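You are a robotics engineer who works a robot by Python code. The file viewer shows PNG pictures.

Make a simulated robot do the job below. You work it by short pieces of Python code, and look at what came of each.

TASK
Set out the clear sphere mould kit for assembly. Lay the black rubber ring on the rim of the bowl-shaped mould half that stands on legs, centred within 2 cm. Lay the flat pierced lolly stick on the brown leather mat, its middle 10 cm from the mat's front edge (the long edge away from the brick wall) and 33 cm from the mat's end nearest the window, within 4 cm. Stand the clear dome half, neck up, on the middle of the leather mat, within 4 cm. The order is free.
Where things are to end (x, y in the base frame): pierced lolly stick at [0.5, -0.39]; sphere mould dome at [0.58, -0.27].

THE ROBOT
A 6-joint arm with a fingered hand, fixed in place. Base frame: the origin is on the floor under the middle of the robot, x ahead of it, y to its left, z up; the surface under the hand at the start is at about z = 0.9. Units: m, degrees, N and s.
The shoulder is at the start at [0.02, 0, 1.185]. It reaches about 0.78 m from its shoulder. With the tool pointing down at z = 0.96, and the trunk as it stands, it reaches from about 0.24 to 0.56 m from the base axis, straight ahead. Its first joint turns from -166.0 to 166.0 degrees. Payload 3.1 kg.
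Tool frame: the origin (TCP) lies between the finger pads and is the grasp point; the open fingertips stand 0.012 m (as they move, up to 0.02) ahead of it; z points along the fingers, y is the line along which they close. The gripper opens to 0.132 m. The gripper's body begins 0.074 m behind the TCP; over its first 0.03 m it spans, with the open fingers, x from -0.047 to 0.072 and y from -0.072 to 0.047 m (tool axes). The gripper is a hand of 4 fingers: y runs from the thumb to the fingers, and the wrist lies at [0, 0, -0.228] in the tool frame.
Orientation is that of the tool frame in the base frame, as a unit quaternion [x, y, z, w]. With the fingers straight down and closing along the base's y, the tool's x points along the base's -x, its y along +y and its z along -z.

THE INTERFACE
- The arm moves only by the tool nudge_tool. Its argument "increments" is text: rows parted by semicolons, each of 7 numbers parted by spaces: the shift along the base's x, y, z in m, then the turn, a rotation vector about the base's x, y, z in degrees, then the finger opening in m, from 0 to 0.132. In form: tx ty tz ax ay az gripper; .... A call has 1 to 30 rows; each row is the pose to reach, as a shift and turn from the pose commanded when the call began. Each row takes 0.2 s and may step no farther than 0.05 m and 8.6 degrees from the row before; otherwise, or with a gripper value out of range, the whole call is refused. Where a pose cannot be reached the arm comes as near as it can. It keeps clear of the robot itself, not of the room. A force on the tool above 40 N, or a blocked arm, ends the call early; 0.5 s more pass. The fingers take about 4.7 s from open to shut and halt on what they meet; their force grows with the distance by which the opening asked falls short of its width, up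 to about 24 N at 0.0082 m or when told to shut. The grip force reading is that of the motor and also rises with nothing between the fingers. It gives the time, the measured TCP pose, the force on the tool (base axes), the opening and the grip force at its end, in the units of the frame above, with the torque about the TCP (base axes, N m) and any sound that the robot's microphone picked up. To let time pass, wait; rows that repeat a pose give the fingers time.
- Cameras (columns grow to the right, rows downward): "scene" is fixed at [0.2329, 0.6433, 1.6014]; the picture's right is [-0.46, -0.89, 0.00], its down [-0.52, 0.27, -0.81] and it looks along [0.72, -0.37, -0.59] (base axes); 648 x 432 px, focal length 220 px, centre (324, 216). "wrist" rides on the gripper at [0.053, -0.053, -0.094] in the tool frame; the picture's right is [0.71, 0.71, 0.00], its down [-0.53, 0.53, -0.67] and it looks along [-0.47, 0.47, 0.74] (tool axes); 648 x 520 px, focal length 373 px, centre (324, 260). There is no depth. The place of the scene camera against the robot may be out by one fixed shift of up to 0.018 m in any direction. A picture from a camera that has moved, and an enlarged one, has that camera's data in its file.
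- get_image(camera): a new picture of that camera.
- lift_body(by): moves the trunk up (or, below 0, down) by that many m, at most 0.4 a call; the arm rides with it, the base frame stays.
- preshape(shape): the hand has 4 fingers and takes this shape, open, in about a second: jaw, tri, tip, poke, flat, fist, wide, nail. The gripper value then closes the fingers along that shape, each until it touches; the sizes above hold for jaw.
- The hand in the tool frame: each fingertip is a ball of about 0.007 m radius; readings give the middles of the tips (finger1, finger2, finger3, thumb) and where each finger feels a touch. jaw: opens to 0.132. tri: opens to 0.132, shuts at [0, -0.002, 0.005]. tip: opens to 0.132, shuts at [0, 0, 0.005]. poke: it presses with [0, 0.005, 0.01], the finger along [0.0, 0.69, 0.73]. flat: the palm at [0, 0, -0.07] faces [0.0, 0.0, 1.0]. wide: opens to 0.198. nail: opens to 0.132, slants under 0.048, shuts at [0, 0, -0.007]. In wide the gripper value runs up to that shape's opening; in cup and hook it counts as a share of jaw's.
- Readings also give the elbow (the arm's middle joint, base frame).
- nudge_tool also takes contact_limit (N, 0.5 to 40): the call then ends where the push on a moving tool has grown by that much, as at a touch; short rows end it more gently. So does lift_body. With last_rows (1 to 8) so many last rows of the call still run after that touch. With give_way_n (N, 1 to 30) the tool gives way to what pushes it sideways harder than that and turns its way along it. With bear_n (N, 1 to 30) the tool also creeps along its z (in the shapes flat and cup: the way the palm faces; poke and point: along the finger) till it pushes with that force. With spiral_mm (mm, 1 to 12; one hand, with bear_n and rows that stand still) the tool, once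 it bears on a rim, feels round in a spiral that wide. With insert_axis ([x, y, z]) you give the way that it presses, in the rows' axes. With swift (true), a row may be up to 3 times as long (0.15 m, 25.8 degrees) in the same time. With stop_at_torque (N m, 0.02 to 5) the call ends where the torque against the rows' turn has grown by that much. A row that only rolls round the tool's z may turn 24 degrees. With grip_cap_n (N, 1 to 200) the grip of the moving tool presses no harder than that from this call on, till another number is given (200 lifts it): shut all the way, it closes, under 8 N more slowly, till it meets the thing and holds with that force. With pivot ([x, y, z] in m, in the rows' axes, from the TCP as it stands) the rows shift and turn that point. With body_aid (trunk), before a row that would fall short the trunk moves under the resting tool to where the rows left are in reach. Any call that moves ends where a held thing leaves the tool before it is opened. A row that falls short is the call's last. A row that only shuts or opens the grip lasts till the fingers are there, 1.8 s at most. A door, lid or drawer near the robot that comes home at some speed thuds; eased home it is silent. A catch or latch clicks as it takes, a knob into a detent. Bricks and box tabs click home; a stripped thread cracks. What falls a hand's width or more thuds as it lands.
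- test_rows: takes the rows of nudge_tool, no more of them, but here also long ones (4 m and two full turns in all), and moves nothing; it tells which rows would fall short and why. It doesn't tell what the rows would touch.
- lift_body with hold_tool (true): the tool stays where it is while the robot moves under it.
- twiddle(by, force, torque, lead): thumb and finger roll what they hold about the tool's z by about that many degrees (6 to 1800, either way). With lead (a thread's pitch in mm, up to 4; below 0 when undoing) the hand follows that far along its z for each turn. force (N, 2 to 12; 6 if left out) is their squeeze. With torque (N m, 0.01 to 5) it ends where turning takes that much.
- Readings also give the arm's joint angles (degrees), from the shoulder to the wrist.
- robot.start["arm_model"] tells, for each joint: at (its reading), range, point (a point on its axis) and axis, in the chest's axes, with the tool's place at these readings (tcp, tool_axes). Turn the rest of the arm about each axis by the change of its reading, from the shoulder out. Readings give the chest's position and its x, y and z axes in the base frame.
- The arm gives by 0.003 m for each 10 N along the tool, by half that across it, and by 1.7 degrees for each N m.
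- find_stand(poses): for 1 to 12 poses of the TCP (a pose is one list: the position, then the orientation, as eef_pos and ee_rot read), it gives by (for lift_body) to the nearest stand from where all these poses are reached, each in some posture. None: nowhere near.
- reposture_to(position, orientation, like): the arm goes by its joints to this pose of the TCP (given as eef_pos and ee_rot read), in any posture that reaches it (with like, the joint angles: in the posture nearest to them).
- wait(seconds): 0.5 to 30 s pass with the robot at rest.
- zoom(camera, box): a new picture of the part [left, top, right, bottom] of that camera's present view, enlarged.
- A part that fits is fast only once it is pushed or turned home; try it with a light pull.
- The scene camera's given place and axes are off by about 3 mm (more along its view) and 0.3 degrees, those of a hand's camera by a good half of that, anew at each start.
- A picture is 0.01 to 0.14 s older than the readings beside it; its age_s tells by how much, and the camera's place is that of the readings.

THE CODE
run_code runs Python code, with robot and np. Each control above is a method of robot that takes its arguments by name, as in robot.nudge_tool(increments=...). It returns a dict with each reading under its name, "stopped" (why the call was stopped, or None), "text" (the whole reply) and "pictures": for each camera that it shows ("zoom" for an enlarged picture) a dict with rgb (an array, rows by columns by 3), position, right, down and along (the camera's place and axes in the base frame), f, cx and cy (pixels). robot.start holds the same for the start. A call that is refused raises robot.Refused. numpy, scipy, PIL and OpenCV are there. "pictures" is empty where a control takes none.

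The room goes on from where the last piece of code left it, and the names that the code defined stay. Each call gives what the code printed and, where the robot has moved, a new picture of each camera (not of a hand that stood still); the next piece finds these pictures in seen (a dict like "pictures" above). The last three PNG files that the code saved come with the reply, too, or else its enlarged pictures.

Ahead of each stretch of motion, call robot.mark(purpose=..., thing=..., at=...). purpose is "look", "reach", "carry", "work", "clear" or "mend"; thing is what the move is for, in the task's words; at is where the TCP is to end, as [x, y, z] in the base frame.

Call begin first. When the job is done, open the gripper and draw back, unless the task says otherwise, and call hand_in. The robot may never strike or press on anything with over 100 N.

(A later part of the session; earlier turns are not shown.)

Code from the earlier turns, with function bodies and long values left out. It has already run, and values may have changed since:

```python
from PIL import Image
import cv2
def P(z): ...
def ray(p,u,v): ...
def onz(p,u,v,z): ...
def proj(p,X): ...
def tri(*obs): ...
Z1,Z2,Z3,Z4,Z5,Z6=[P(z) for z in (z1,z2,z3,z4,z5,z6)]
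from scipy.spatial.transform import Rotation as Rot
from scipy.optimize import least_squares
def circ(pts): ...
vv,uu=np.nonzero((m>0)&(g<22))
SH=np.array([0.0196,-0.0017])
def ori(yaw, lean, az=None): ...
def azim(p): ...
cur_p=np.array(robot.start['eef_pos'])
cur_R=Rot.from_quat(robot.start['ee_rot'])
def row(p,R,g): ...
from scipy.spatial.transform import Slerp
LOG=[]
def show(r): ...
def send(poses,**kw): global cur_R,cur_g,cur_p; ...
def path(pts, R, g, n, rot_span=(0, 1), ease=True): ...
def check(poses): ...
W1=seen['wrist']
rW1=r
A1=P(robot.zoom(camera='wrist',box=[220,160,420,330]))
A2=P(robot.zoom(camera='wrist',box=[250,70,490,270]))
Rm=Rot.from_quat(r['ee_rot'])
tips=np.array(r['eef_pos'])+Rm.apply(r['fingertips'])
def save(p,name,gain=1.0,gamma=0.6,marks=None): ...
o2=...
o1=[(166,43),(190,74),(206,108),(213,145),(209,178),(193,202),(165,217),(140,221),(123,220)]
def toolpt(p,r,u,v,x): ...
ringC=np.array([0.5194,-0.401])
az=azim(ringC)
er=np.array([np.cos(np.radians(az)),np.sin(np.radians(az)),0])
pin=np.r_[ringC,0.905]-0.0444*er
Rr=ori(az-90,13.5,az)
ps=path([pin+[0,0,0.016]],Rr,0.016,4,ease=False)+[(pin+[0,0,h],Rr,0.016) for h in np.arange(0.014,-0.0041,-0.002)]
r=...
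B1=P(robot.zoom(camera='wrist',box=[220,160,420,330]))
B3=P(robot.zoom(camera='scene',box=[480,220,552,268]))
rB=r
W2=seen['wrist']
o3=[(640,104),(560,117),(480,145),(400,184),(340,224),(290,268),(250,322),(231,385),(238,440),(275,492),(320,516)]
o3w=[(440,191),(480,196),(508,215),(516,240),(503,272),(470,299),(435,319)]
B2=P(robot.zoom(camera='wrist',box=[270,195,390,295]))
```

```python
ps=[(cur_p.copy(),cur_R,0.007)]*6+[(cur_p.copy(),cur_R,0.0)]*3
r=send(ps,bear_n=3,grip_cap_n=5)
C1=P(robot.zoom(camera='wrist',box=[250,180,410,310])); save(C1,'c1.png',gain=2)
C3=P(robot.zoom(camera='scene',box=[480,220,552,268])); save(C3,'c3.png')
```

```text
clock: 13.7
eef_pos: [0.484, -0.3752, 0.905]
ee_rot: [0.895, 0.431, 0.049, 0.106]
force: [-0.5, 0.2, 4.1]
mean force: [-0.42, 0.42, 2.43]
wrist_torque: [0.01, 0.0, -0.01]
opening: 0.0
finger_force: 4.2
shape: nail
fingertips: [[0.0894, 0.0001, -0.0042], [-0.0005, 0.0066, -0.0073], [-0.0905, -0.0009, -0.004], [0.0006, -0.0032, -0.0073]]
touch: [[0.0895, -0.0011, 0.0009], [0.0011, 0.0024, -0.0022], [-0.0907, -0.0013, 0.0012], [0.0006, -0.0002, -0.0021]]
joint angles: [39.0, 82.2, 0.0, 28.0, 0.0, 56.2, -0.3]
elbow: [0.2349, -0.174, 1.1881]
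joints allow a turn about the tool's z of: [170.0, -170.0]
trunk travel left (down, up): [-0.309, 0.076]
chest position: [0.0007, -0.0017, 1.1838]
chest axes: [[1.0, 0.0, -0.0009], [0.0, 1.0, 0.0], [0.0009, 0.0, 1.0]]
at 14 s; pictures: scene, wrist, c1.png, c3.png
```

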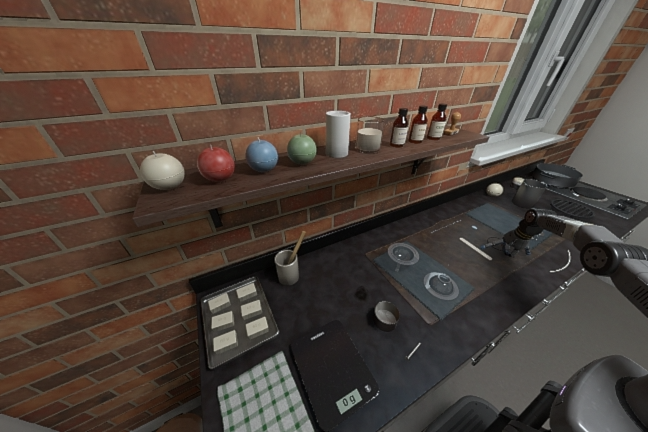

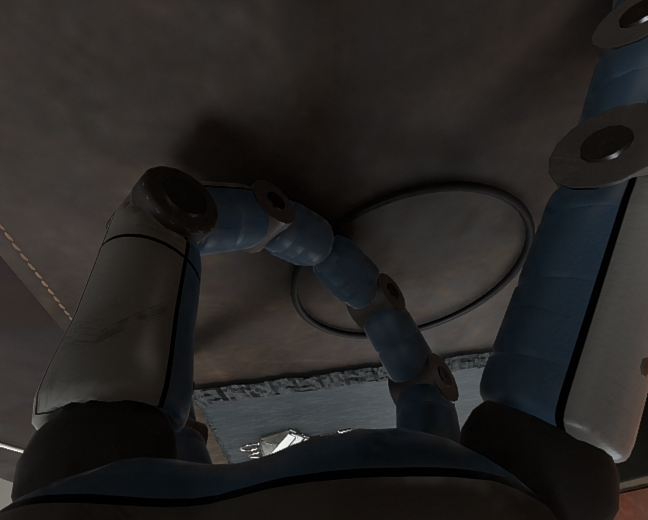

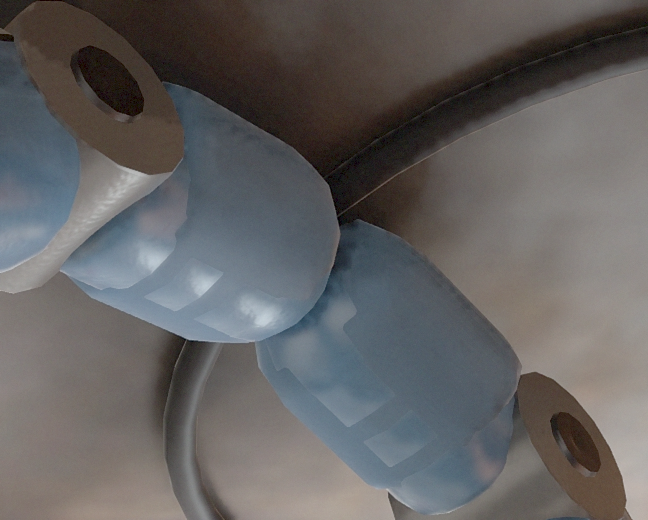

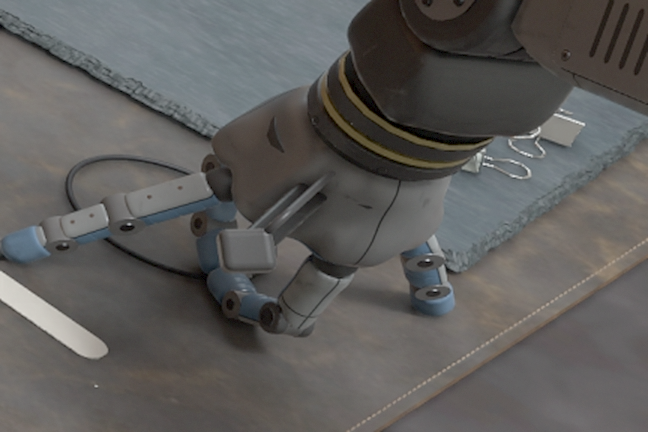

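```python
robot.mark(purpose='carry',thing='black rubber ring',at=[0.595,0.079,0.973])
p0=cur_p.copy()
ps=[(p0+[0,0,h],cur_R,0.0) for h in (0.004,0.010,0.018,0.026,0.034,0.042)]
r=send(ps)
D1=P(robot.zoom(camera='wrist',box=[250,150,560,380])); save(D1,'d1.png',gain=1.5)
D3=P(robot.zoom(camera='scene',box=[480,212,552,260])); save(D3,'d3.png')
```

```text
clock: 15.3
eef_pos: [0.484, -0.374, 0.9451]
ee_rot: [0.895, 0.431, 0.05, 0.106]
force: [0.2, -0.5, 1.6]
wrist_torque: [0.0, -0.01, 0.04]
opening: 0.0
finger_force: 4.7
shape: nail
fingertips: [[0.0821, 0.0001, 0.001], [-0.0003, 0.0063, -0.0068], [-0.0791, -0.0004, 0.0014], [0.0006, -0.0032, -0.0073]]
touch: [-, [-0.0007, 0.0022, -0.0016], -, [0.0, 0.0004, -0.0016]]
joint angles: [38.9, 75.8, 0.0, 32.3, 0.1, 58.4, -0.3]
elbow: [0.2333, -0.1718, 1.2197]
joints allow a turn about the tool's z of: [170.0, -170.0]
trunk travel left (down, up): [-0.309, 0.076]
chest position: [0.0027, 0.0005, 1.1834]
chest axes: [[1.0, 0.0, -0.0013], [0.0, 1.0, 0.0003], [0.0013, -0.0003, 1.0]]
at 15 s; pictures: scene, wrist, d1.png, d3.png
```

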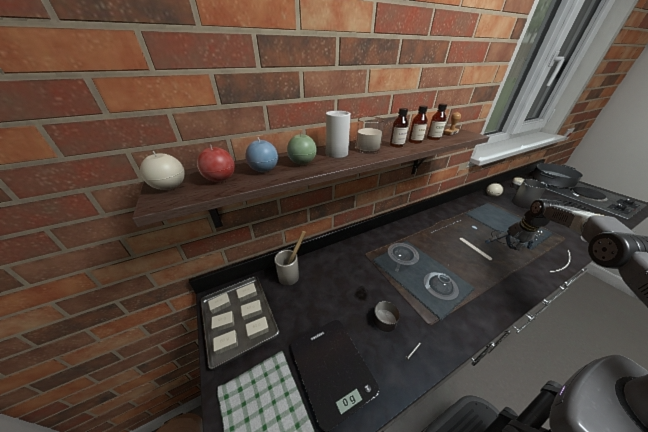

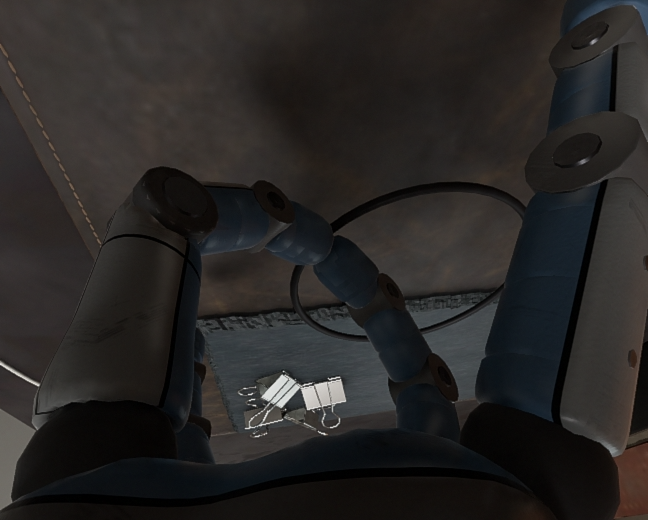

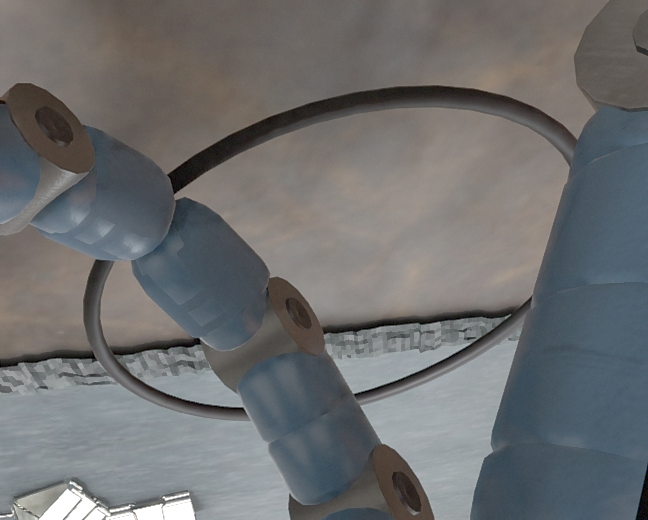

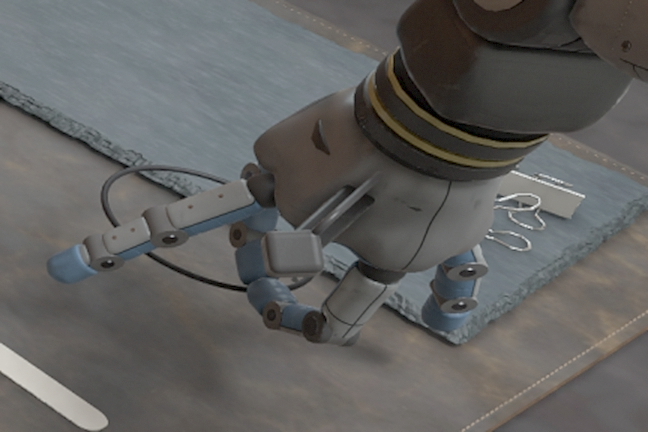

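```python
bowlC=np.array([0.637,0.086]); azb=azim(bowlC); eb=np.array([np.cos(np.radians(azb)),np.sin(np.radians(azb)),0])
tgt=np.r_[bowlC,1.008]-0.0455*eb
def arc(tgt,R,g,n,bump=0.0,rin=0.0):
    a0,a1=azim(cur_p),azim(tgt); r0,r1=np.linalg.norm(cur_p[:2]-SH),np.linalg.norm(tgt[:2]-SH)
    sl=Slerp([0,1],Rot.concatenate([cur_R,R])); out=[]
    for i in range(1,n+1):
        t=i/n; s=0.2*t+0.8*(3*t*t-2*t**3); a=np.radians(a0+(a1-a0)*s); rr=r0+(r1-r0)*s-rin*np.sin(np.pi*t)
        out.append((np.array([SH[0]+rr*np.cos(a),SH[1]+rr*np.sin(a),cur_p[2]+(tgt[2]-cur_p[2])*t+bump*np.sin(np.pi*t)]),sl(s),g))
    return out
Rb=ori(azb-90,13.5,azb)
ps=arc(tgt,Rb,0.0,18,bump=0.045,rin=0.015)
if check(ps): r=send(ps)
E1=P(robot.zoom(camera='wrist',box=[220,50,570,350])); save(E1,'e1.png',gain=1.2)
E3=P(robot.zoom(camera='scene',box=[365,205,473,285])); save(E3,'e3.png')
```

```text
max step 0.0366 3.62 every row is in reach
fingertips at the last pose, as now bent (base frame): [[0.581, 0.162, 1.005], [0.597, 0.081, 1.014], [0.604, 0.002, 1.004], [0.586, 0.08, 1.011]]
clock: 20.2
eef_pos: [0.5931, 0.0801, 1.0053]
ee_rot: [0.652, 0.749, 0.088, 0.077]
force: [-0.4, 0.5, 0.2]
wrist_torque: [0.02, 0.02, 0.0]
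opening: 0.0
finger_force: 2.9
shape: nail
fingertips: [[0.0862, 0.0003, -0.0022], [0.0001, 0.0062, -0.0075], [-0.0868, 0.0, -0.0019], [0.0006, -0.0032, -0.0073]]
joint angles: [-7.9, 60.9, 0.0, 48.8, 0.1, 56.6, 0.0]
elbow: [0.2769, 0.0352, 1.2859]
joints allow a turn about the tool's z of: [170.0, -170.0]
trunk travel left (down, up): [-0.309, 0.076]
chest position: [0.0016, 0.0006, 1.1836]
chest axes: [[1.0, 0.0, -0.0016], [0.0, 1.0, -0.0009], [0.0016, 0.0009, 1.0]]
at 20 s; pictures: scene, wrist, e1.png, e3.png
```

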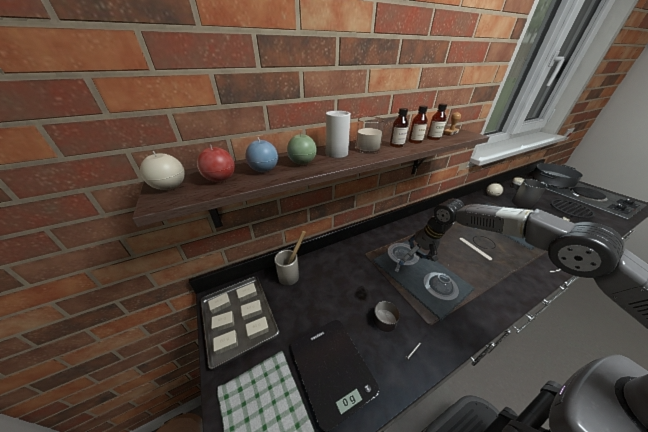

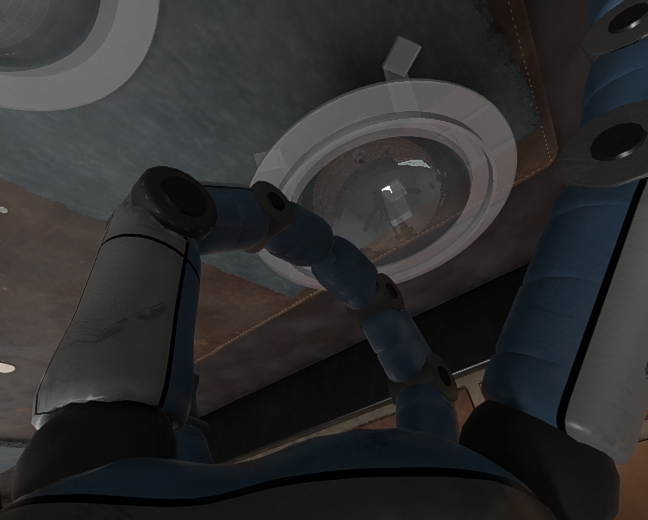

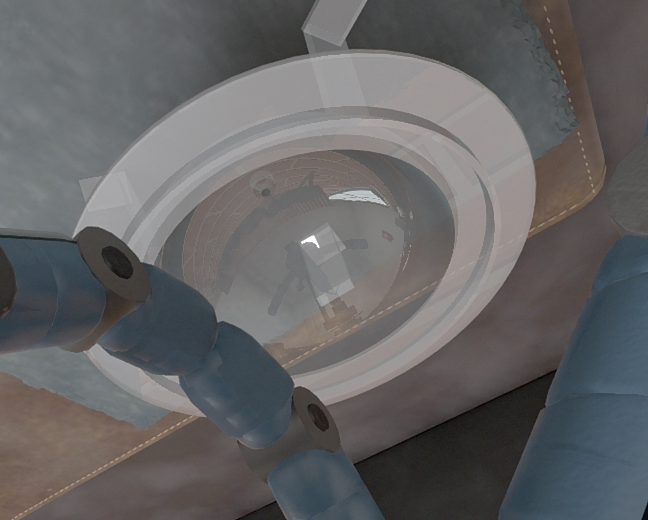

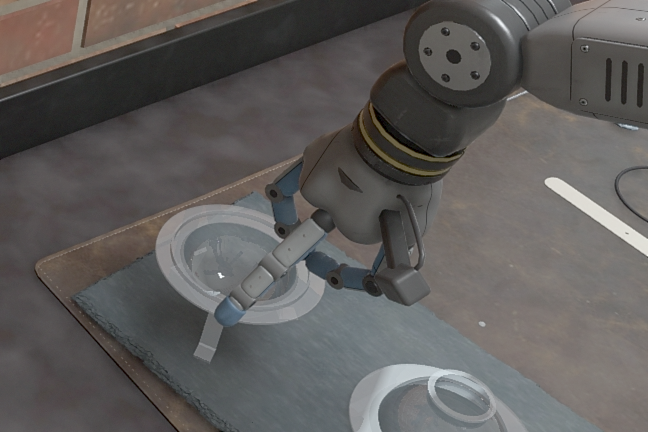

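```python
rE=r; WE=seen['wrist']
F4=P(robot.zoom(camera='scene',box=[440,210,530,270])); save(F4,'f4.png')
ob=[(76,235),(105,176),(150,130),(200,95),(260,67),(320,53),(380,51),(440,63),(490,90),(522,130),(535,180),(527,235),(500,287),(455,337),(400,375),(345,399),(190,415),(130,396),(95,365)]
ob0=[(131,410),(240,346),(347,405),(240,469),(160,368),(320,368),(160,449),(320,446)]
ob2=[(102,105),(112,83),(150,69.5),(200,77),(245,104),(268,135),(269,160),(250,181),(215,189),(170,180),(130,155),(108,128)]
for z in (0.960,0.963,0.966,0.969,0.972):
    print(z,circ([onz(E1,u,v,z) for u,v in ob]),circ([onz(Z3,u,v,z) for u,v in ob0]),circ([onz(Z2,u,v,z) for u,v in ob2]))
F5=P(robot.zoom(camera='wrist',box=[400,80,530,240])); save(F5,'f5.png')
```

```text
0.96 (array([0.6465, 0.085 , 0.0661]), np.float64(0.0004)) (array([0.6502, 0.0963, 0.0617]), np.float64(0.0008)) (array([0.6402, 0.0744, 0.0598]), np.float64(0.002))
0.963 (array([0.6433, 0.0859, 0.0645]), np.float64(0.0004)) (array([0.6471, 0.0927, 0.0612]), np.float64(0.0008)) (array([0.6383, 0.077 , 0.0595]), np.float64(0.0019))
0.966 (array([0.6401, 0.0868, 0.0629]), np.float64(0.0004)) (array([0.6439, 0.0892, 0.0607]), np.float64(0.0008)) (array([0.6364, 0.0797, 0.0593]), np.float64(0.0019))
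0.969 (array([0.6368, 0.0876, 0.0613]), np.float64(0.0004)) (array([0.6408, 0.0857, 0.0601]), np.float64(0.0008)) (array([0.6345, 0.0824, 0.059 ]), np.float64(0.0019))
0.972 (array([0.6336, 0.0885, 0.0597]), np.float64(0.0004)) (array([0.6376, 0.0822, 0.0596]), np.float64(0.0008)) (array([0.6326, 0.085 , 0.0587]), np.float64(0.0019))
at 20 s; pictures: f4.png, f5.png
```

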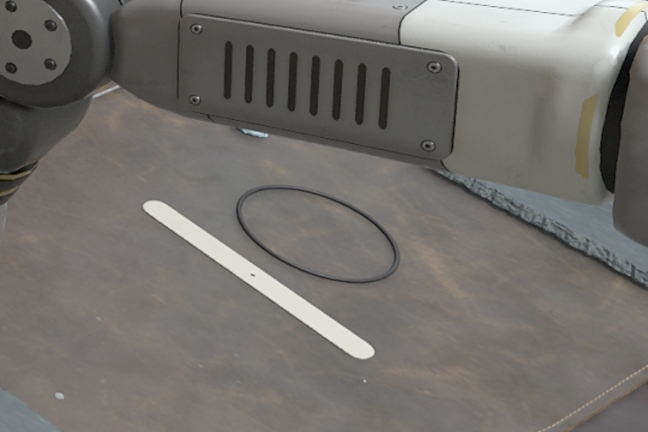

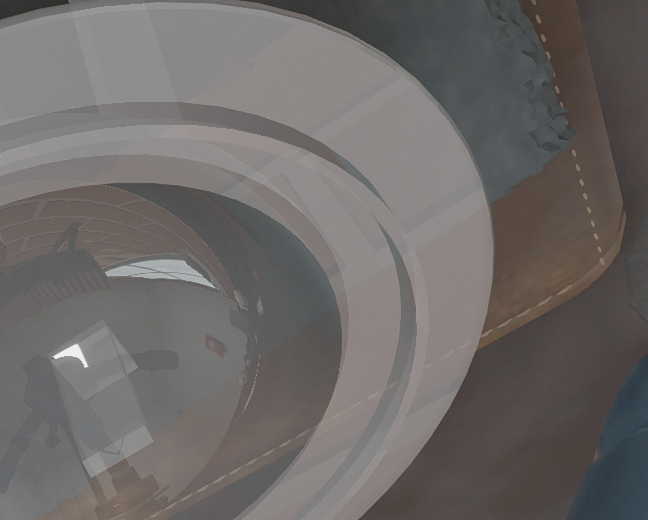

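```python
g=F4['rgb'].astype(float).mean(2)
m=np.zeros_like(g,np.uint8); cv2.ellipse(m,((318,234),(172,76),23),1,14)
v2,u2=np.nonzero((m>0)&(g<30))
print(len(v2),circ([onz(F4,u+.5,v+.5,0.9053) for u,v in zip(u2,v2)]), 'old',circ([onz(Z4,u+.5,v+.5,0.9053) for u,v in zip(uu,vv)]))
m2=np.zeros_like(m); cv2.line(m2,(146,203),(371,356),1,50)
v3,u3=np.nonzero((m2>0)&(g>140)); S=np.array([onz(F4,u+.5,v+.5,0.9055) for u,v in zip(u3,v3)])[:,:2]
rect=cv2.minAreaRect((S*1000).astype(np.float32)); print(rect)
for n,pts in [('lip outer top',[(0,142),(100,127),(190,123),(290,143),(370,195),(410,260),(416,330),(395,410),(345,480)]),('inner',[(0,203),(90,184),(180,185),(260,205),(320,255),(345,320),(335,390),(295,460),(240,518)])]:
    for z in (0.971,0.974): print(n,z,circ([onz(F5,u,v,z) for u,v in pts]))
```

```text
666 (array([ 0.556 , -0.3537,  0.0438]), np.float64(0.0006)) old (array([ 0.5165, -0.4053,  0.0438]), np.float64(0.0005))
((544.8544311523438, -280.830078125), (28.120315551757812, 160.7408905029297), 82.99347686767578)
lip outer top 0.971 (array([0.6374, 0.088 , 0.0495]), np.float64(0.0003))
lip outer top 0.974 (array([0.6341, 0.0889, 0.0482]), np.float64(0.0003))
inner 0.971 (array([0.6349, 0.0892, 0.0396]), np.float64(0.0002))
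inner 0.974 (array([0.6316, 0.0901, 0.0385]), np.float64(0.0002))
at 20 s; pictures: none, as the robot has not moved
```

```python
ringC=np.array([0.5587,-0.3487]); az=azim(ringC); er=np.array([np.cos(np.radians(az)),np.sin(np.radians(az)),0])
pin=np.r_[ringC,0.904]-0.0459*er
Rr=ori(az-90,13.2,az)
robot.mark(purpose='mend',thing='black rubber ring',at=pin.round(3).tolist())
ps=arc(pin+[0,0,0.02],Rr,0.005,18,bump=0.05,rin=0.015)
if check(ps): r=send(ps)
G1=P(robot.zoom(camera='wrist',box=[250,120,540,350])); save(G1,'g1.png',gain=1.5)
```

```text
max step 0.0321 3.17 every row is in reach
fingertips at the last pose, as now bent (base frame): [[0.567, -0.25, 0.924], [0.524, -0.325, 0.931], [0.474, -0.395, 0.924], [0.515, -0.319, 0.928]]
clock: 25.0
eef_pos: [0.523, -0.3236, 0.9216]
ee_rot: [0.873, 0.475, 0.056, 0.1]
force: [-0.2, 0.2, 0.4]
wrist_torque: [0.0, 0.03, 0.01]
opening: 0.0033
finger_force: 0.2
shape: nail
fingertips: [[0.0957, -0.0001, -0.0084], [0.0006, 0.0092, -0.0061], [-0.0959, -0.0005, -0.0088], [0.0004, -0.0089, -0.0066]]
joint angles: [32.9, 80.3, 0.0, 28.2, 0.3, 58.3, -0.1]
elbow: [0.2501, -0.149, 1.1992]
joints allow a turn about the tool's z of: [170.0, -170.0]
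trunk travel left (down, up): [-0.309, 0.076]
chest position: [0.0025, 0.0004, 1.1849]
chest axes: [[1.0, 0.0, -0.0015], [0.0, 1.0, 0.0001], [0.0015, -0.0001, 1.0]]
at 25 s; pictures: scene, wrist, g1.png
```

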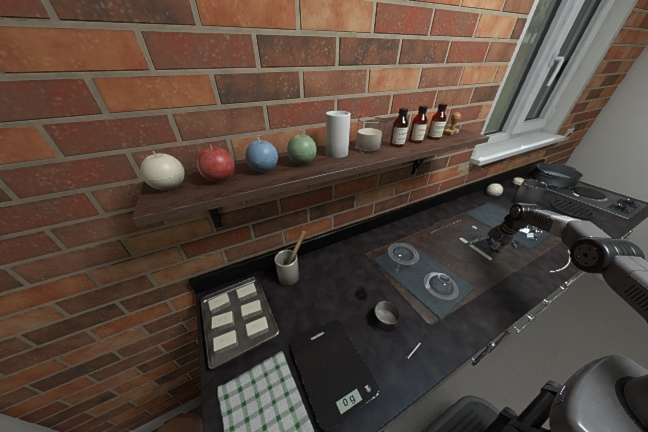

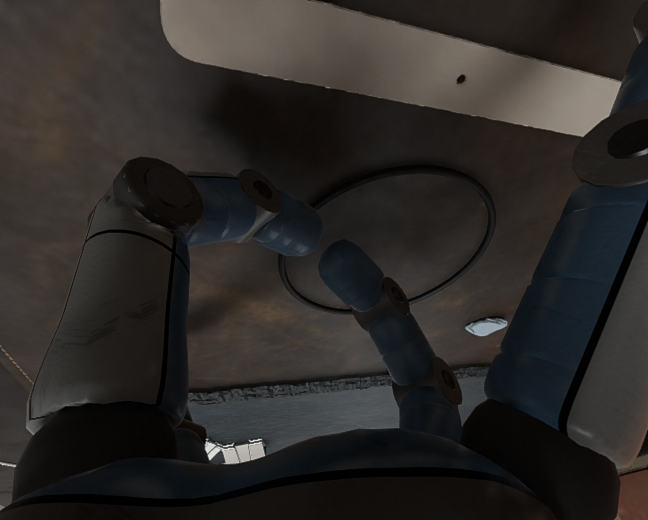

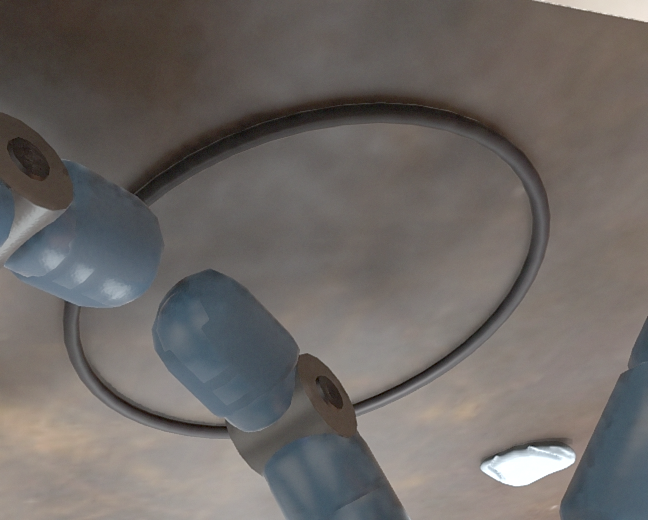

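```python
rG=r; WG=seen['wrist']
og=[(145,197),(190,165),(240,140),(300,121),(370,112),(440,119),(495,142),(530,178),(541,222),(528,272),(495,321),(445,364),(400,390),(360,407),(222,432),(180,427),(130,410),(90,379),(72,340),(72,310)]
for z in (0.9023,0.9033,0.9043,0.9053,0.9063):
    c,s=circ([onz(G1,u,v,z) for u,v in og]); near=np.r_[c[:2],z]-c[2]*er
    print(z,c,s,'radial offset to measured',round((near-np.array(r['eef_pos']))@er,4),'to cmd',round((near-cur_p)@er,4))
print(cur_p,r['eef_pos'])
for rr,W in ((rW1,W1),(rB,W2),(rE,WE),(rG,WG)):
    Rm=Rot.from_quat(rr['ee_rot']); print(Rm.inv().apply(W['position']-np.array(rr['eef_pos'])).round(4),Rm.inv().apply(W['along']).round(4))
for n,u,v in [('hole',461.5,79),('edge',200,63),('edge',400,101),('edge',580,135),('edge2',320,0),('edge2',615,78),('end',160,10)]:
    print(n,onz(WG,u,v,0.9055).round(4))
```

```text
0.9023 [ 0.5618 -0.3509  0.0458] 0.0001 radial offset to measured 0.0016 to cmd 0.0039
0.9033 [ 0.5611 -0.3497  0.0453] 0.0001 radial offset to measured 0.0009 to cmd 0.0032
0.9043 [ 0.5604 -0.3486  0.0448] 0.0001 radial offset to measured 0.0002 to cmd 0.0025
0.9053 [ 0.5597 -0.3474  0.0444] 0.0001 radial offset to measured -0.0007 to cmd 0.0016
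0.9063 [ 0.5589 -0.3463  0.0439] 0.0001 radial offset to measured -0.0014 to cmd 0.0009
[ 0.5201041  -0.32385716  0.924     ] [0.523, -0.3236, 0.9216]
[ 0.053  -0.0515 -0.0927] [-0.4738  0.47    0.7447]
[ 0.0538 -0.0524 -0.093 ] [-0.4724  0.473   0.7436]
[ 0.0526 -0.0537 -0.0946] [-0.4726  0.4741  0.7428]
[ 0.0545 -0.0535 -0.0928] [-0.472   0.4733  0.7437]
hole [ 0.5541 -0.2734  0.9055]
edge [ 0.4863 -0.2797  0.9055]
edge [ 0.539  -0.2818  0.9055]
edge [ 0.606  -0.2844  0.9055]
edge2 [ 0.5117 -0.2623  0.9055]
edge2 [ 0.602  -0.266   0.9055]
end [ 0.4786 -0.27    0.9055]
at 25 s; pictures: none, as the robot has not moved
```

```python
cur_p=np.array(r['eef_pos']); p0=cur_p-0.0008*er
ps=[(np.r_[p0[:2],h],Rr,0.005) for h in (0.9175,0.9135,0.910,0.908,0.9065,0.905,0.9035,0.902,0.901)]
if check(ps): r=send(ps,contact_limit=2.5)
H1=P(robot.zoom(camera='wrist',box=[250,180,410,310])); save(H1,'h1.png',gain=2)
```

```text
max step 0.0042 0.0 every row is in reach
fingertips at the last pose, as now bent (base frame): [[0.57, -0.241, 0.91], [0.526, -0.327, 0.909], [0.466, -0.402, 0.91], [0.512, -0.317, 0.905]]
clock: 27.3
eef_pos: [0.5202, -0.3218, 0.9039]
ee_rot: [0.873, 0.475, 0.056, 0.1]
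force: [-0.1, 0.2, 0.9]
wrist_torque: [0.0, 0.03, 0.01]
opening: 0.0048
finger_force: 0.0
shape: nail
fingertips: [[0.0957, -0.0001, -0.0084], [0.0, 0.0091, -0.0072], [-0.0959, -0.0005, -0.0088], [0.0007, -0.0097, -0.0071]]
touch: [-, -, -, [0.0, -0.0283, -0.0046]]
joint angles: [33.0, 81.8, 0.0, 28.6, 0.3, 56.3, -0.2]
elbow: [0.2497, -0.151, 1.1923]
joints allow a turn about the tool's z of: [170.0, -170.0]
trunk travel left (down, up): [-0.309, 0.076]
chest position: [0.0024, 0.0005, 1.1849]
chest axes: [[1.0, 0.0, -0.0014], [0.0, 1.0, 0.0001], [0.0014, -0.0001, 1.0]]
stopped in row 9: the force on the tool changed by as much as was asked; the commanded pose now lies on the row's line, as far along as the tool got
at 27 s; pictures: scene, wrist, h1.png
```

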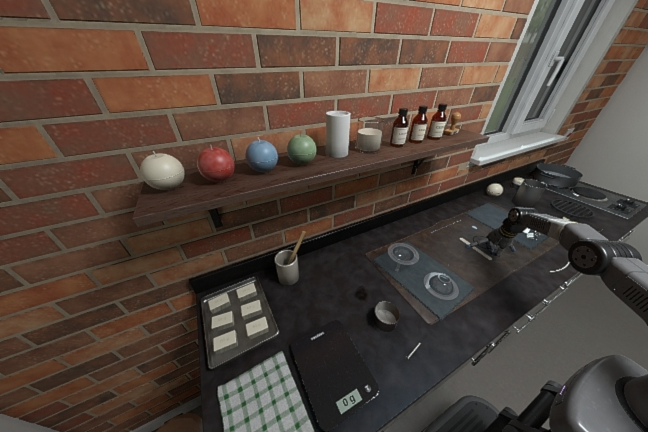

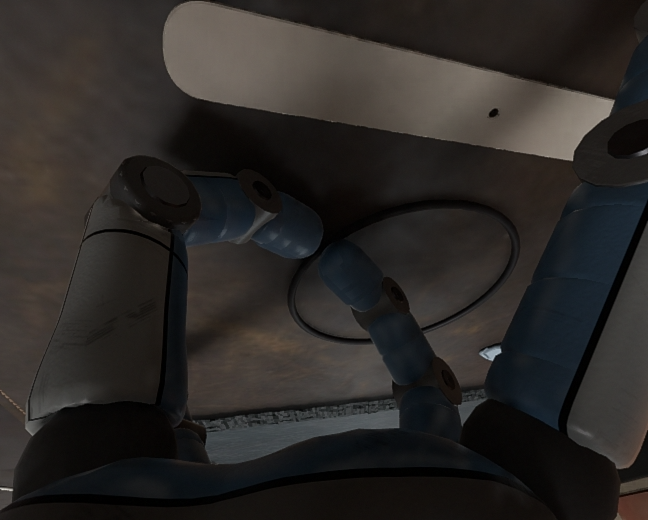

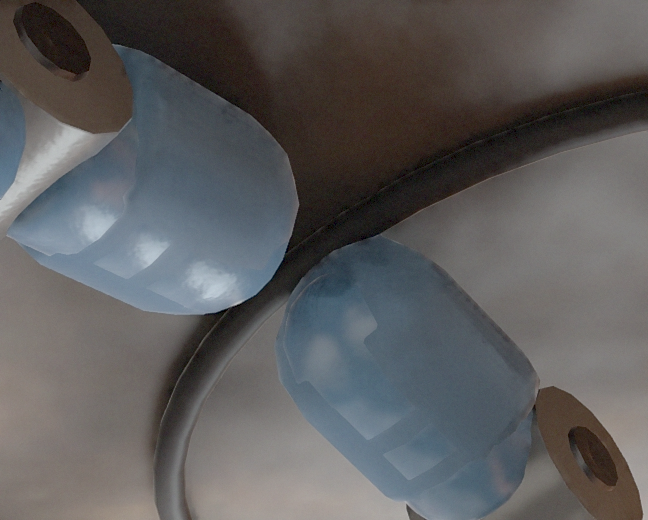

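```python
rH=r; WH=seen['wrist']
def ring_fit(p,guess_pts,rad=0.0444):
    # refine dark-ridge centres, fit level circle with known radius
    def res(c): return [np.linalg.norm(onz(q,u,v,c[2])[:2]-c[:2])-rad for q,u,v in guess_pts]
    s=least_squares(res,[*onz(*guess_pts[0],0.905)[:2]*0+ringC,0.905]); return s.x,np.std(s.fun)
H2=P(robot.zoom(camera='wrist',box=[270,170,540,370])); save(H2,'h2.png',gain=2)
oh=[(H1,640,112),(H1,560,130),(H1,480,161),(H1,400,199),(H1,280,283),(H1,225,335),(H1,185,398),(H1,170,460),(H1,175,510),(WH,450,204),(WH,490,212),(WH,515,240),(WH,505,275),(WH,470,305),(WH,435,326),(WH,355,341)]
c,s=ring_fit(None,oh); print(c,s)
Rm=Rot.from_quat(rH['ee_rot']); camT=np.array([0.0535,-0.0528,-0.0933])
print('cord in tool (camera based)',(Rm.inv().apply(c-0.0444*er-WH['position'])+camT).round(4))
az1=-38.6; e1=np.array([np.cos(np.radians(az1)),np.sin(np.radians(az1)),0])
print('first try, open',(Rot.from_quat(rB['ee_rot']).inv().apply(np.array([0.5192,-0.3999,0.9053])-0.0444*e1-W2['position'])+camT).round(4))
print('cam heights',W2['position'][2],C1['position'][2],WH['position'][2])
```

```text
[ 0.56011896 -0.3477639   0.90389786] 0.00048529732414263974
cord in tool (camera based) [-0.0007  0.0024  0.0007]
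first try, open [ 0.0017 -0.0012  0.0003]
cam heights 0.9844 0.9829 0.983
at 27 s; pictures: h2.png
```

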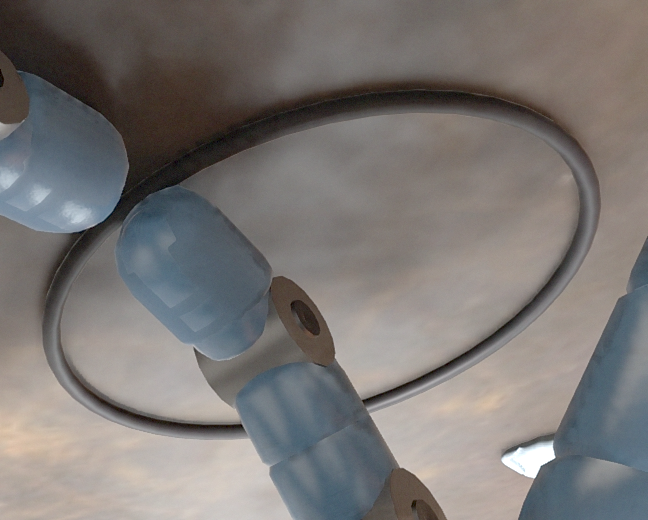

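```python
p0=cur_p.copy()
ps=[(p0+0.0003*er+[0,0,-0.001],cur_R,0.005),(p0+0.0006*er+[0,0,-0.002],cur_R,0.0),(p0+0.0007*er+[0,0,-0.0027],cur_R,0.0),(p0+0.0007*er+[0,0,-0.0027],cur_R,0.0),(p0+0.0007*er+[0,0,-0.0027],cur_R,0.0)]
r=send(ps,grip_cap_n=5)
I1=P(robot.zoom(camera='wrist',box=[250,180,410,310])); save(I1,'i1.png',gain=2); print(I1['position'])
```

```text
clock: 28.7
eef_pos: [0.5219, -0.323, 0.9042]
ee_rot: [0.872, 0.475, 0.058, 0.102]
force: [1.4, -1.6, 4.9]
mean force: [0.64, -1.17, 4.78]
wrist_torque: [0.01, -0.01, -0.01]
opening: 0.0
finger_force: 3.3
shape: nail
fingertips: [[0.0896, -0.0001, -0.0042], [0.0009, 0.005, -0.007], [-0.0906, 0.0003, -0.0053], [-0.0006, -0.0047, -0.0072]]
touch: [[0.0903, -0.0011, 0.0007], -, [-0.0908, -0.0011, 0.0005], -]
joint angles: [32.9, 83.2, 0.0, 26.1, 0.3, 57.3, -0.2]
elbow: [0.2526, -0.1515, 1.184]
joints allow a turn about the tool's z of: [170.0, -170.0]
trunk travel left (down, up): [-0.309, 0.076]
chest position: [0.0016, 0.0003, 1.1837]
chest axes: [[1.0, 0.0, -0.0009], [0.0, 1.0, 0.0], [0.0009, 0.0, 1.0]]
[ 0.4887 -0.2398  0.9823]
at 29 s; pictures: scene, wrist, i1.png
```

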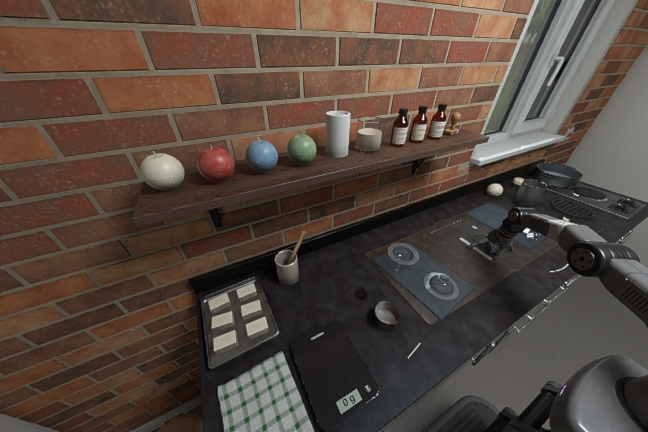

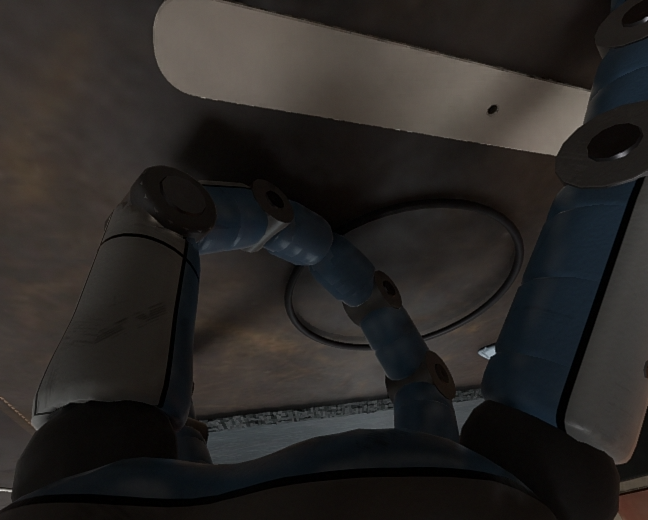

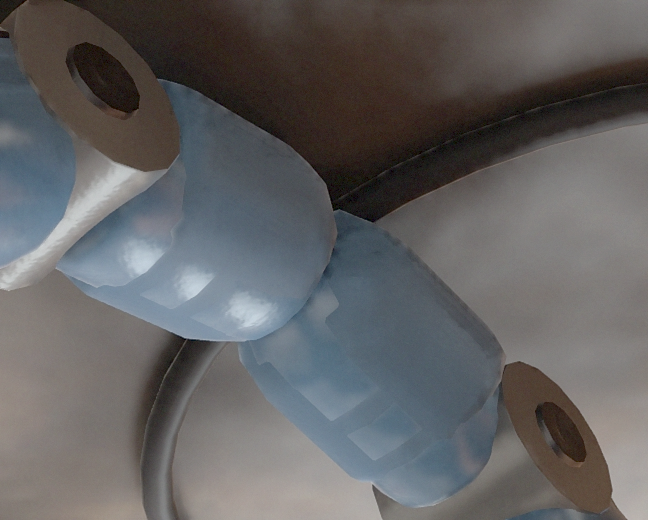

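```python
ringC=np.array([0.560,-0.3476]); dd=np.array([np.cos(np.radians(162)),np.sin(np.radians(162)),0])
f2=np.r_[ringC,0]+(0.0444-0.015)*dd
Rv=ori(-33.5-90,0); ey=Rv.apply([0,1,0])
t0=f2-0.0705*ey; t0[2]=0.921
print(t0,np.linalg.norm(t0[:2]-SH),cur_p)
robot.mark(purpose='mend',thing='black rubber ring',at=[round(t0[0],3),round(t0[1],3),0.914])
ps=path([cur_p+[0,0,0.045],t0+[0,0,0.02],t0],Rv,0.128,21,rot_span=(0.25,1.0))
if check(ps):
    r=send(ps)
    J1=P(robot.zoom(camera='wrist',box=[330,200,600,420])); save(J1,'j1.png',gain=2)
```

```text
[ 0.47324999 -0.29960334  0.921     ] 0.5427197373344106 [ 0.52078861 -0.32217887  0.9012    ]
max step 0.0051 1.11 every row is in reach
fingertips at the last pose, as now bent (base frame): [[0.523, -0.225, 0.926], [0.477, -0.303, 0.929], [0.423, -0.376, 0.927], [0.469, -0.298, 0.929]]
clock: 33.5
eef_pos: [0.4738, -0.2996, 0.9207]
ee_rot: [0.881, 0.473, -0.003, 0.0]
force: [-0.5, -0.1, -0.8]
wrist_torque: [-0.02, 0.0, 0.03]
opening: 0.1266
finger_force: 0.0
shape: nail
fingertips: [[0.0932, 0.0001, -0.0068], [-0.0003, 0.0701, 0.0053], [-0.0922, -0.0004, -0.006], [0.0, -0.0717, 0.005]]
joint angles: [33.4, 78.5, 0.0, 30.6, -0.2, 71.0, 0.3]
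elbow: [0.2501, -0.1521, 1.2076]
joints allow a turn about the tool's z of: [170.0, -170.0]
trunk travel left (down, up): [-0.309, 0.076]
chest position: [0.0021, 0.0002, 1.1836]
chest axes: [[1.0, 0.0, -0.0013], [0.0, 1.0, 0.0001], [0.0013, -0.0001, 1.0]]
at 33 s; pictures: scene, wrist, j1.png
```

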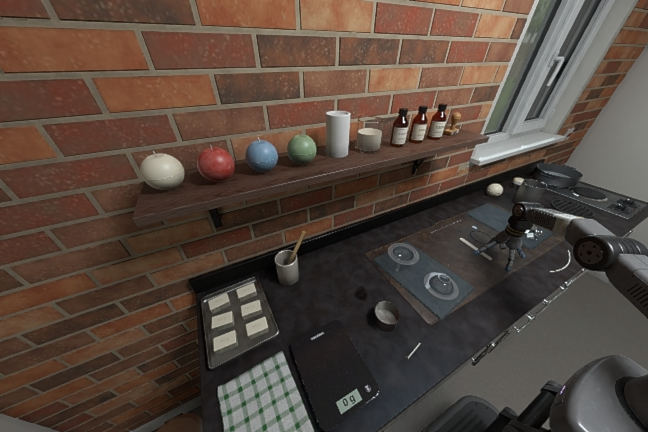

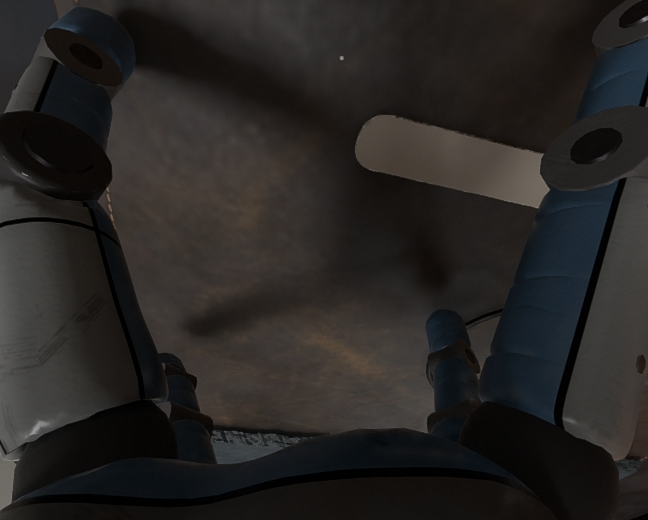

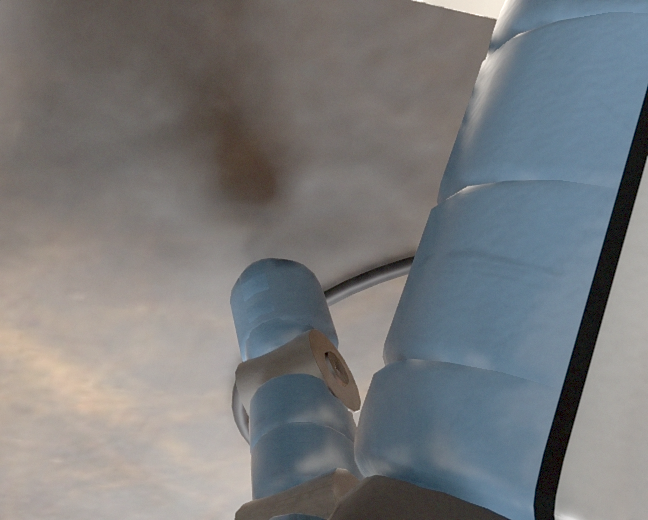

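```python
rJ=r; WJ=seen['wrist']
J4=P(robot.zoom(camera='scene',box=[440,210,530,270])); save(J4,'j4.png')
print([onz(J1,u,v,0.9045).round(4) for u,v in [(328,297),(370,278),(410,265),(237,405),(246,436)]])
print(circ([onz(J1,u,v,0.9045) for u,v in [(328,297),(370,278),(410,265),(237,405),(246,436)]]))
print('stick end',onz(WJ,355,148,0.905))
```

```text
[array([ 0.5531, -0.3505,  0.9045]), array([ 0.5585, -0.3434,  0.9045]), array([ 0.5641, -0.3382,  0.9045]), array([ 0.5506, -0.3917,  0.9045]), array([ 0.5579, -0.4042,  0.9045])]
(array([ 0.5931, -0.3741,  0.0462]), np.float64(0.0001))
stick end [ 0.4788382  -0.27474481  0.905     ]
at 33 s; pictures: j4.png
```

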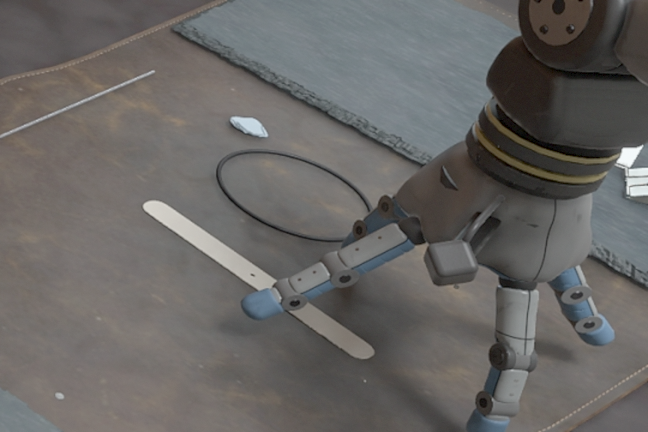

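```python
print([list(l['pictures'].keys()) for l in LOG])
g=J4['rgb'].astype(float).mean(2)
m=np.zeros_like(g,np.uint8); cv2.ellipse(m,((295,195),(165,72),23),1,12); m[:,350:]=0
v2,u2=np.nonzero((m>0)&(g<30))
print(len(v2),circ([onz(J4,u+.5,v+.5,0.9053) for u,v in zip(u2,v2)]))
oi=[(640,105),(560,123),(480,154),(400,190),(360,212),(203,345),(175,392),(158,450),(163,510)]
oh1=[(u,v) for q,u,v in oh if q is H1]
for z in (0.903,0.904,0.905,0.906,0.907,0.908):
    print(z,circ([onz(H1,u,v,z) for u,v in oh1]),circ([onz(I1,u,v,z) for u,v in oi]))
WI=dict(I1); WI.update(f=373.1,cx=324,cy=260)
ringC=np.array([0.56,-0.3476])
c,s=ring_fit(None,[(I1,u,v) for u,v in oi]+[(WI,450,203),(WI,495,213),(WI,520,243),(WI,509,280),(WI,475,309),(WI,430,335),(WI,355,346)]); print(c,s)
rI=LOG[-2]; print((Rot.from_quat(rI['ee_rot']).inv().apply(c-0.0444*er-I1['position'])+camT).round(4))
im=np.hstack([H1['rgb'],I1['rgb']]); Image.fromarray((255*np.clip(im/255*3,0,1)**0.6).astype(np.uint8)).save('cmp.png')
```

```text
[[], [], [], [], [], [], [], [], []]
747 (array([ 0.5852, -0.3767,  0.0439]), np.float64(0.0011))
0.903 (array([ 0.5607, -0.349 ,  0.0447]), np.float64(0.0001)) (array([ 0.5594, -0.3511,  0.0448]), np.float64(0.0001))
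0.904 (array([ 0.5598, -0.3476,  0.0441]), np.float64(0.0001)) (array([ 0.5585, -0.3497,  0.0443]), np.float64(0.0001))
0.905 (array([ 0.5589, -0.3462,  0.0435]), np.float64(0.0001)) (array([ 0.5576, -0.3483,  0.0437]), np.float64(0.0001))
0.906 (array([ 0.558 , -0.3448,  0.043 ]), np.float64(0.0001)) (array([ 0.5567, -0.3469,  0.0431]), np.float64(0.0001))
0.907 (array([ 0.5571, -0.3434,  0.0424]), np.float64(0.0001)) (array([ 0.5558, -0.3455,  0.0426]), np.float64(0.0001))
0.908 (array([ 0.5562, -0.342 ,  0.0419]), np.float64(0.0001)) (array([ 0.5549, -0.3441,  0.042 ]), np.float64(0.0001))
[ 0.55624291 -0.34480765  0.90950997] 0.0008841048374900747
[ 0.0015 -0.0023 -0.0066]
at 33 s; pictures: cmp.png
```

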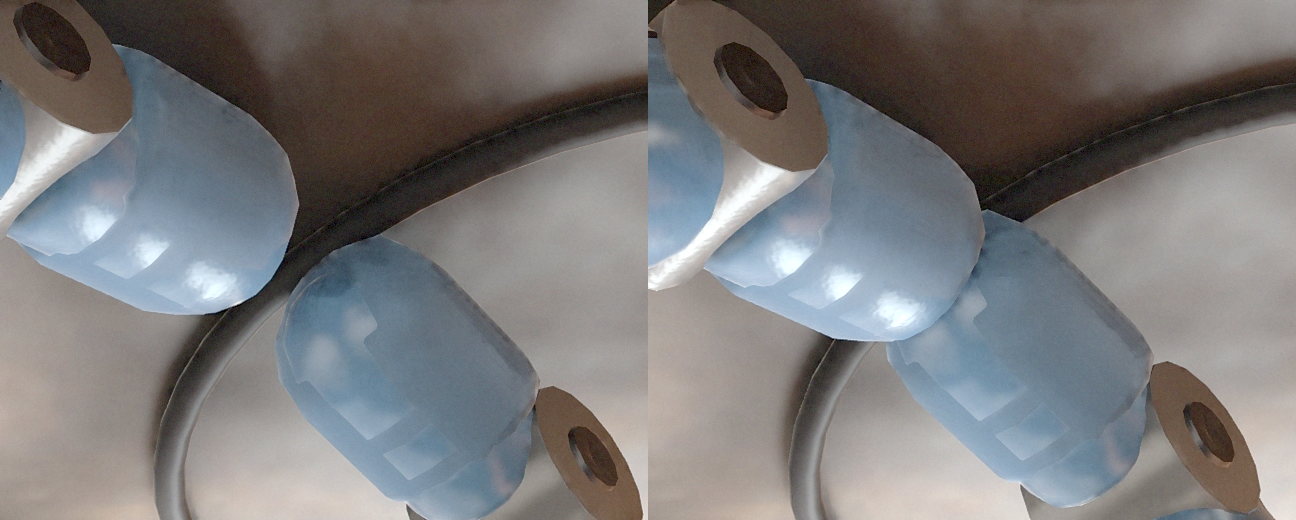

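```python
S0=robot.start['pictures']['scene']
print('wick',[onz(S0,u,v,0.901).round(3) for u,v in [(550,272),(562,269),(569,261),(568,250)]])
robot.mark(purpose='mend',thing='black rubber ring',at=[0.476,-0.299,0.89])
r=robot.preshape(shape='wide'); print(r['text']); cur_g=0.198
```

```text
wick [array([ 0.33 , -0.426,  0.901]), array([ 0.315, -0.487,  0.901]), array([ 0.323, -0.567,  0.901]), array([ 0.355, -0.644,  0.901])]
clock: 34.4
eef_pos: [0.4739, -0.2995, 0.9207]
ee_rot: [0.881, 0.473, -0.003, 0.0]
force: [0.6, -0.2, -0.9]
wrist_torque: [0.0, 0.01, -0.01]
opening: 0.1962
finger_force: 0.1
shape: wide
fingertips: [[0.1035, 0.0004, -0.0153], [-0.0007, 0.1024, -0.017], [-0.1018, -0.0007, -0.0151], [0.0007, -0.1012, -0.0161]]
joint angles: [33.4, 78.5, 0.0, 30.6, -0.2, 71.0, 0.3]
elbow: [0.2501, -0.1521, 1.2076]
trunk travel left (down, up): [-0.309, 0.076]
chest position: [0.0005, 0.0008, 1.1835]
chest axes: [[1.0, 0.0, -0.0014], [0.0, 1.0, 0.0001], [0.0014, -0.0001, 1.0]]
at 34 s; pictures: scene, wrist
```

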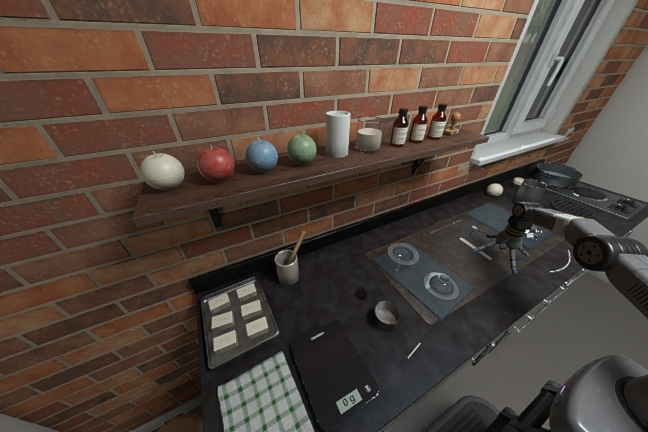

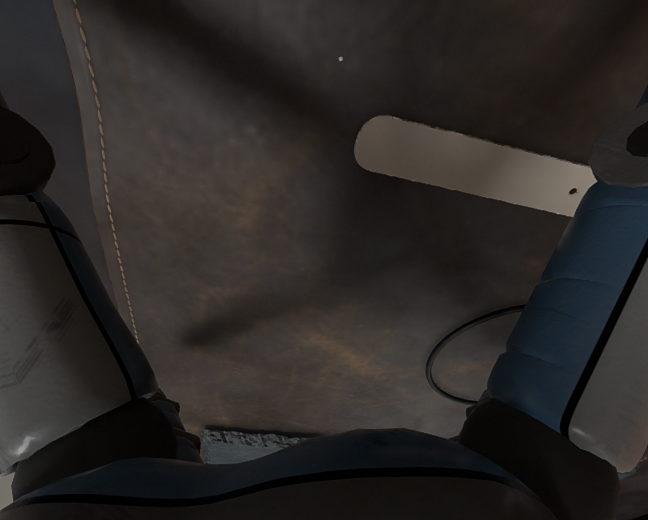

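```python
WK=seen['wrist']
print(circ([onz(WK,u,v,0.9045) for u,v in [(520,307),(490,315),(460,329),(438,347),(428,368),(435,386),(455,398),(475,402)]]))
r=robot.lift_body(by=-0.023); print(r['text'])
cur_p=cur_p+[0,0,-0.023]
p0=cur_p+0.002*ey
ps=[(np.r_[p0[:2],h],Rv,0.198) for h in (0.895,0.893,0.891,0.8895,0.888,0.8865,0.885)]
if check(ps): r=send(ps,contact_limit=2.0)
K4=P(robot.zoom(camera='scene',box=[460,215,541,269])); save(K4,'k4.png')
```

```text
(array([ 0.5918, -0.3731,  0.0451]), np.float64(0.0001))
clock: 35.4
eef_pos: [0.4733, -0.2994, 0.8982]
ee_rot: [0.881, 0.473, -0.003, 0.0]
force: [0.7, -0.1, -0.2]
wrist_torque: [0.02, 0.0, 0.0]
opening: 0.1965
finger_force: 0.1
shape: wide
fingertips: [[0.1035, 0.0004, -0.0153], [-0.0001, 0.1038, -0.0171], [-0.1014, -0.0002, -0.0164], [0.0002, -0.1023, -0.0147]]
joint angles: [33.4, 78.9, 0.0, 30.1, -0.2, 71.0, 0.2]
elbow: [0.2515, -0.1532, 1.1863]
trunk travel left (down, up): [-0.286, 0.099]
chest position: [0.0019, 0.0002, 1.1635]
chest axes: [[1.0, 0.0, -0.0013], [0.0, 1.0, 0.0001], [0.0013, -0.0001, 1.0]]
max step 0.0036 0.0 every row is in reach
fingertips at the last pose, as now bent (base frame): [[0.532, -0.215, 0.901], [0.561, -0.358, 0.902], [0.418, -0.386, 0.901], [0.39, -0.244, 0.9]]
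clock: 36.9
eef_pos: [0.4761, -0.2989, 0.8917]
ee_rot: [0.881, 0.473, -0.001, 0.001]
force: [0.3, -0.1, 0.0]
wrist_torque: [0.02, -0.04, -0.01]
opening: 0.1964
finger_force: 0.0
shape: wide
fingertips: [[0.1039, -0.0001, -0.0172], [0.0001, 0.1037, -0.0184], [-0.1037, 0.0002, -0.0185], [-0.0003, -0.1035, -0.0166]]
touch: [[0.1036, 0.0001, -0.0116], -, -, -]
joint angles: [33.4, 82.2, 0.0, 24.7, -0.1, 73.1, 0.2]
elbow: [0.2528, -0.1531, 1.1686]
joints allow a turn about the tool's z of: [170.0, -170.0]
trunk travel left (down, up): [-0.289, 0.097]
chest position: [0.0018, 0.0002, 1.1636]
chest axes: [[1.0, 0.0, -0.0012], [0.0, 1.0, 0.0001], [0.0012, -0.0001, 1.0]]
stopped in row 5: the force on the tool changed by as much as was asked; the commanded pose now lies on the row's line, as far along as the tool got
at 37 s; pictures: scene, wrist, k4.png
```

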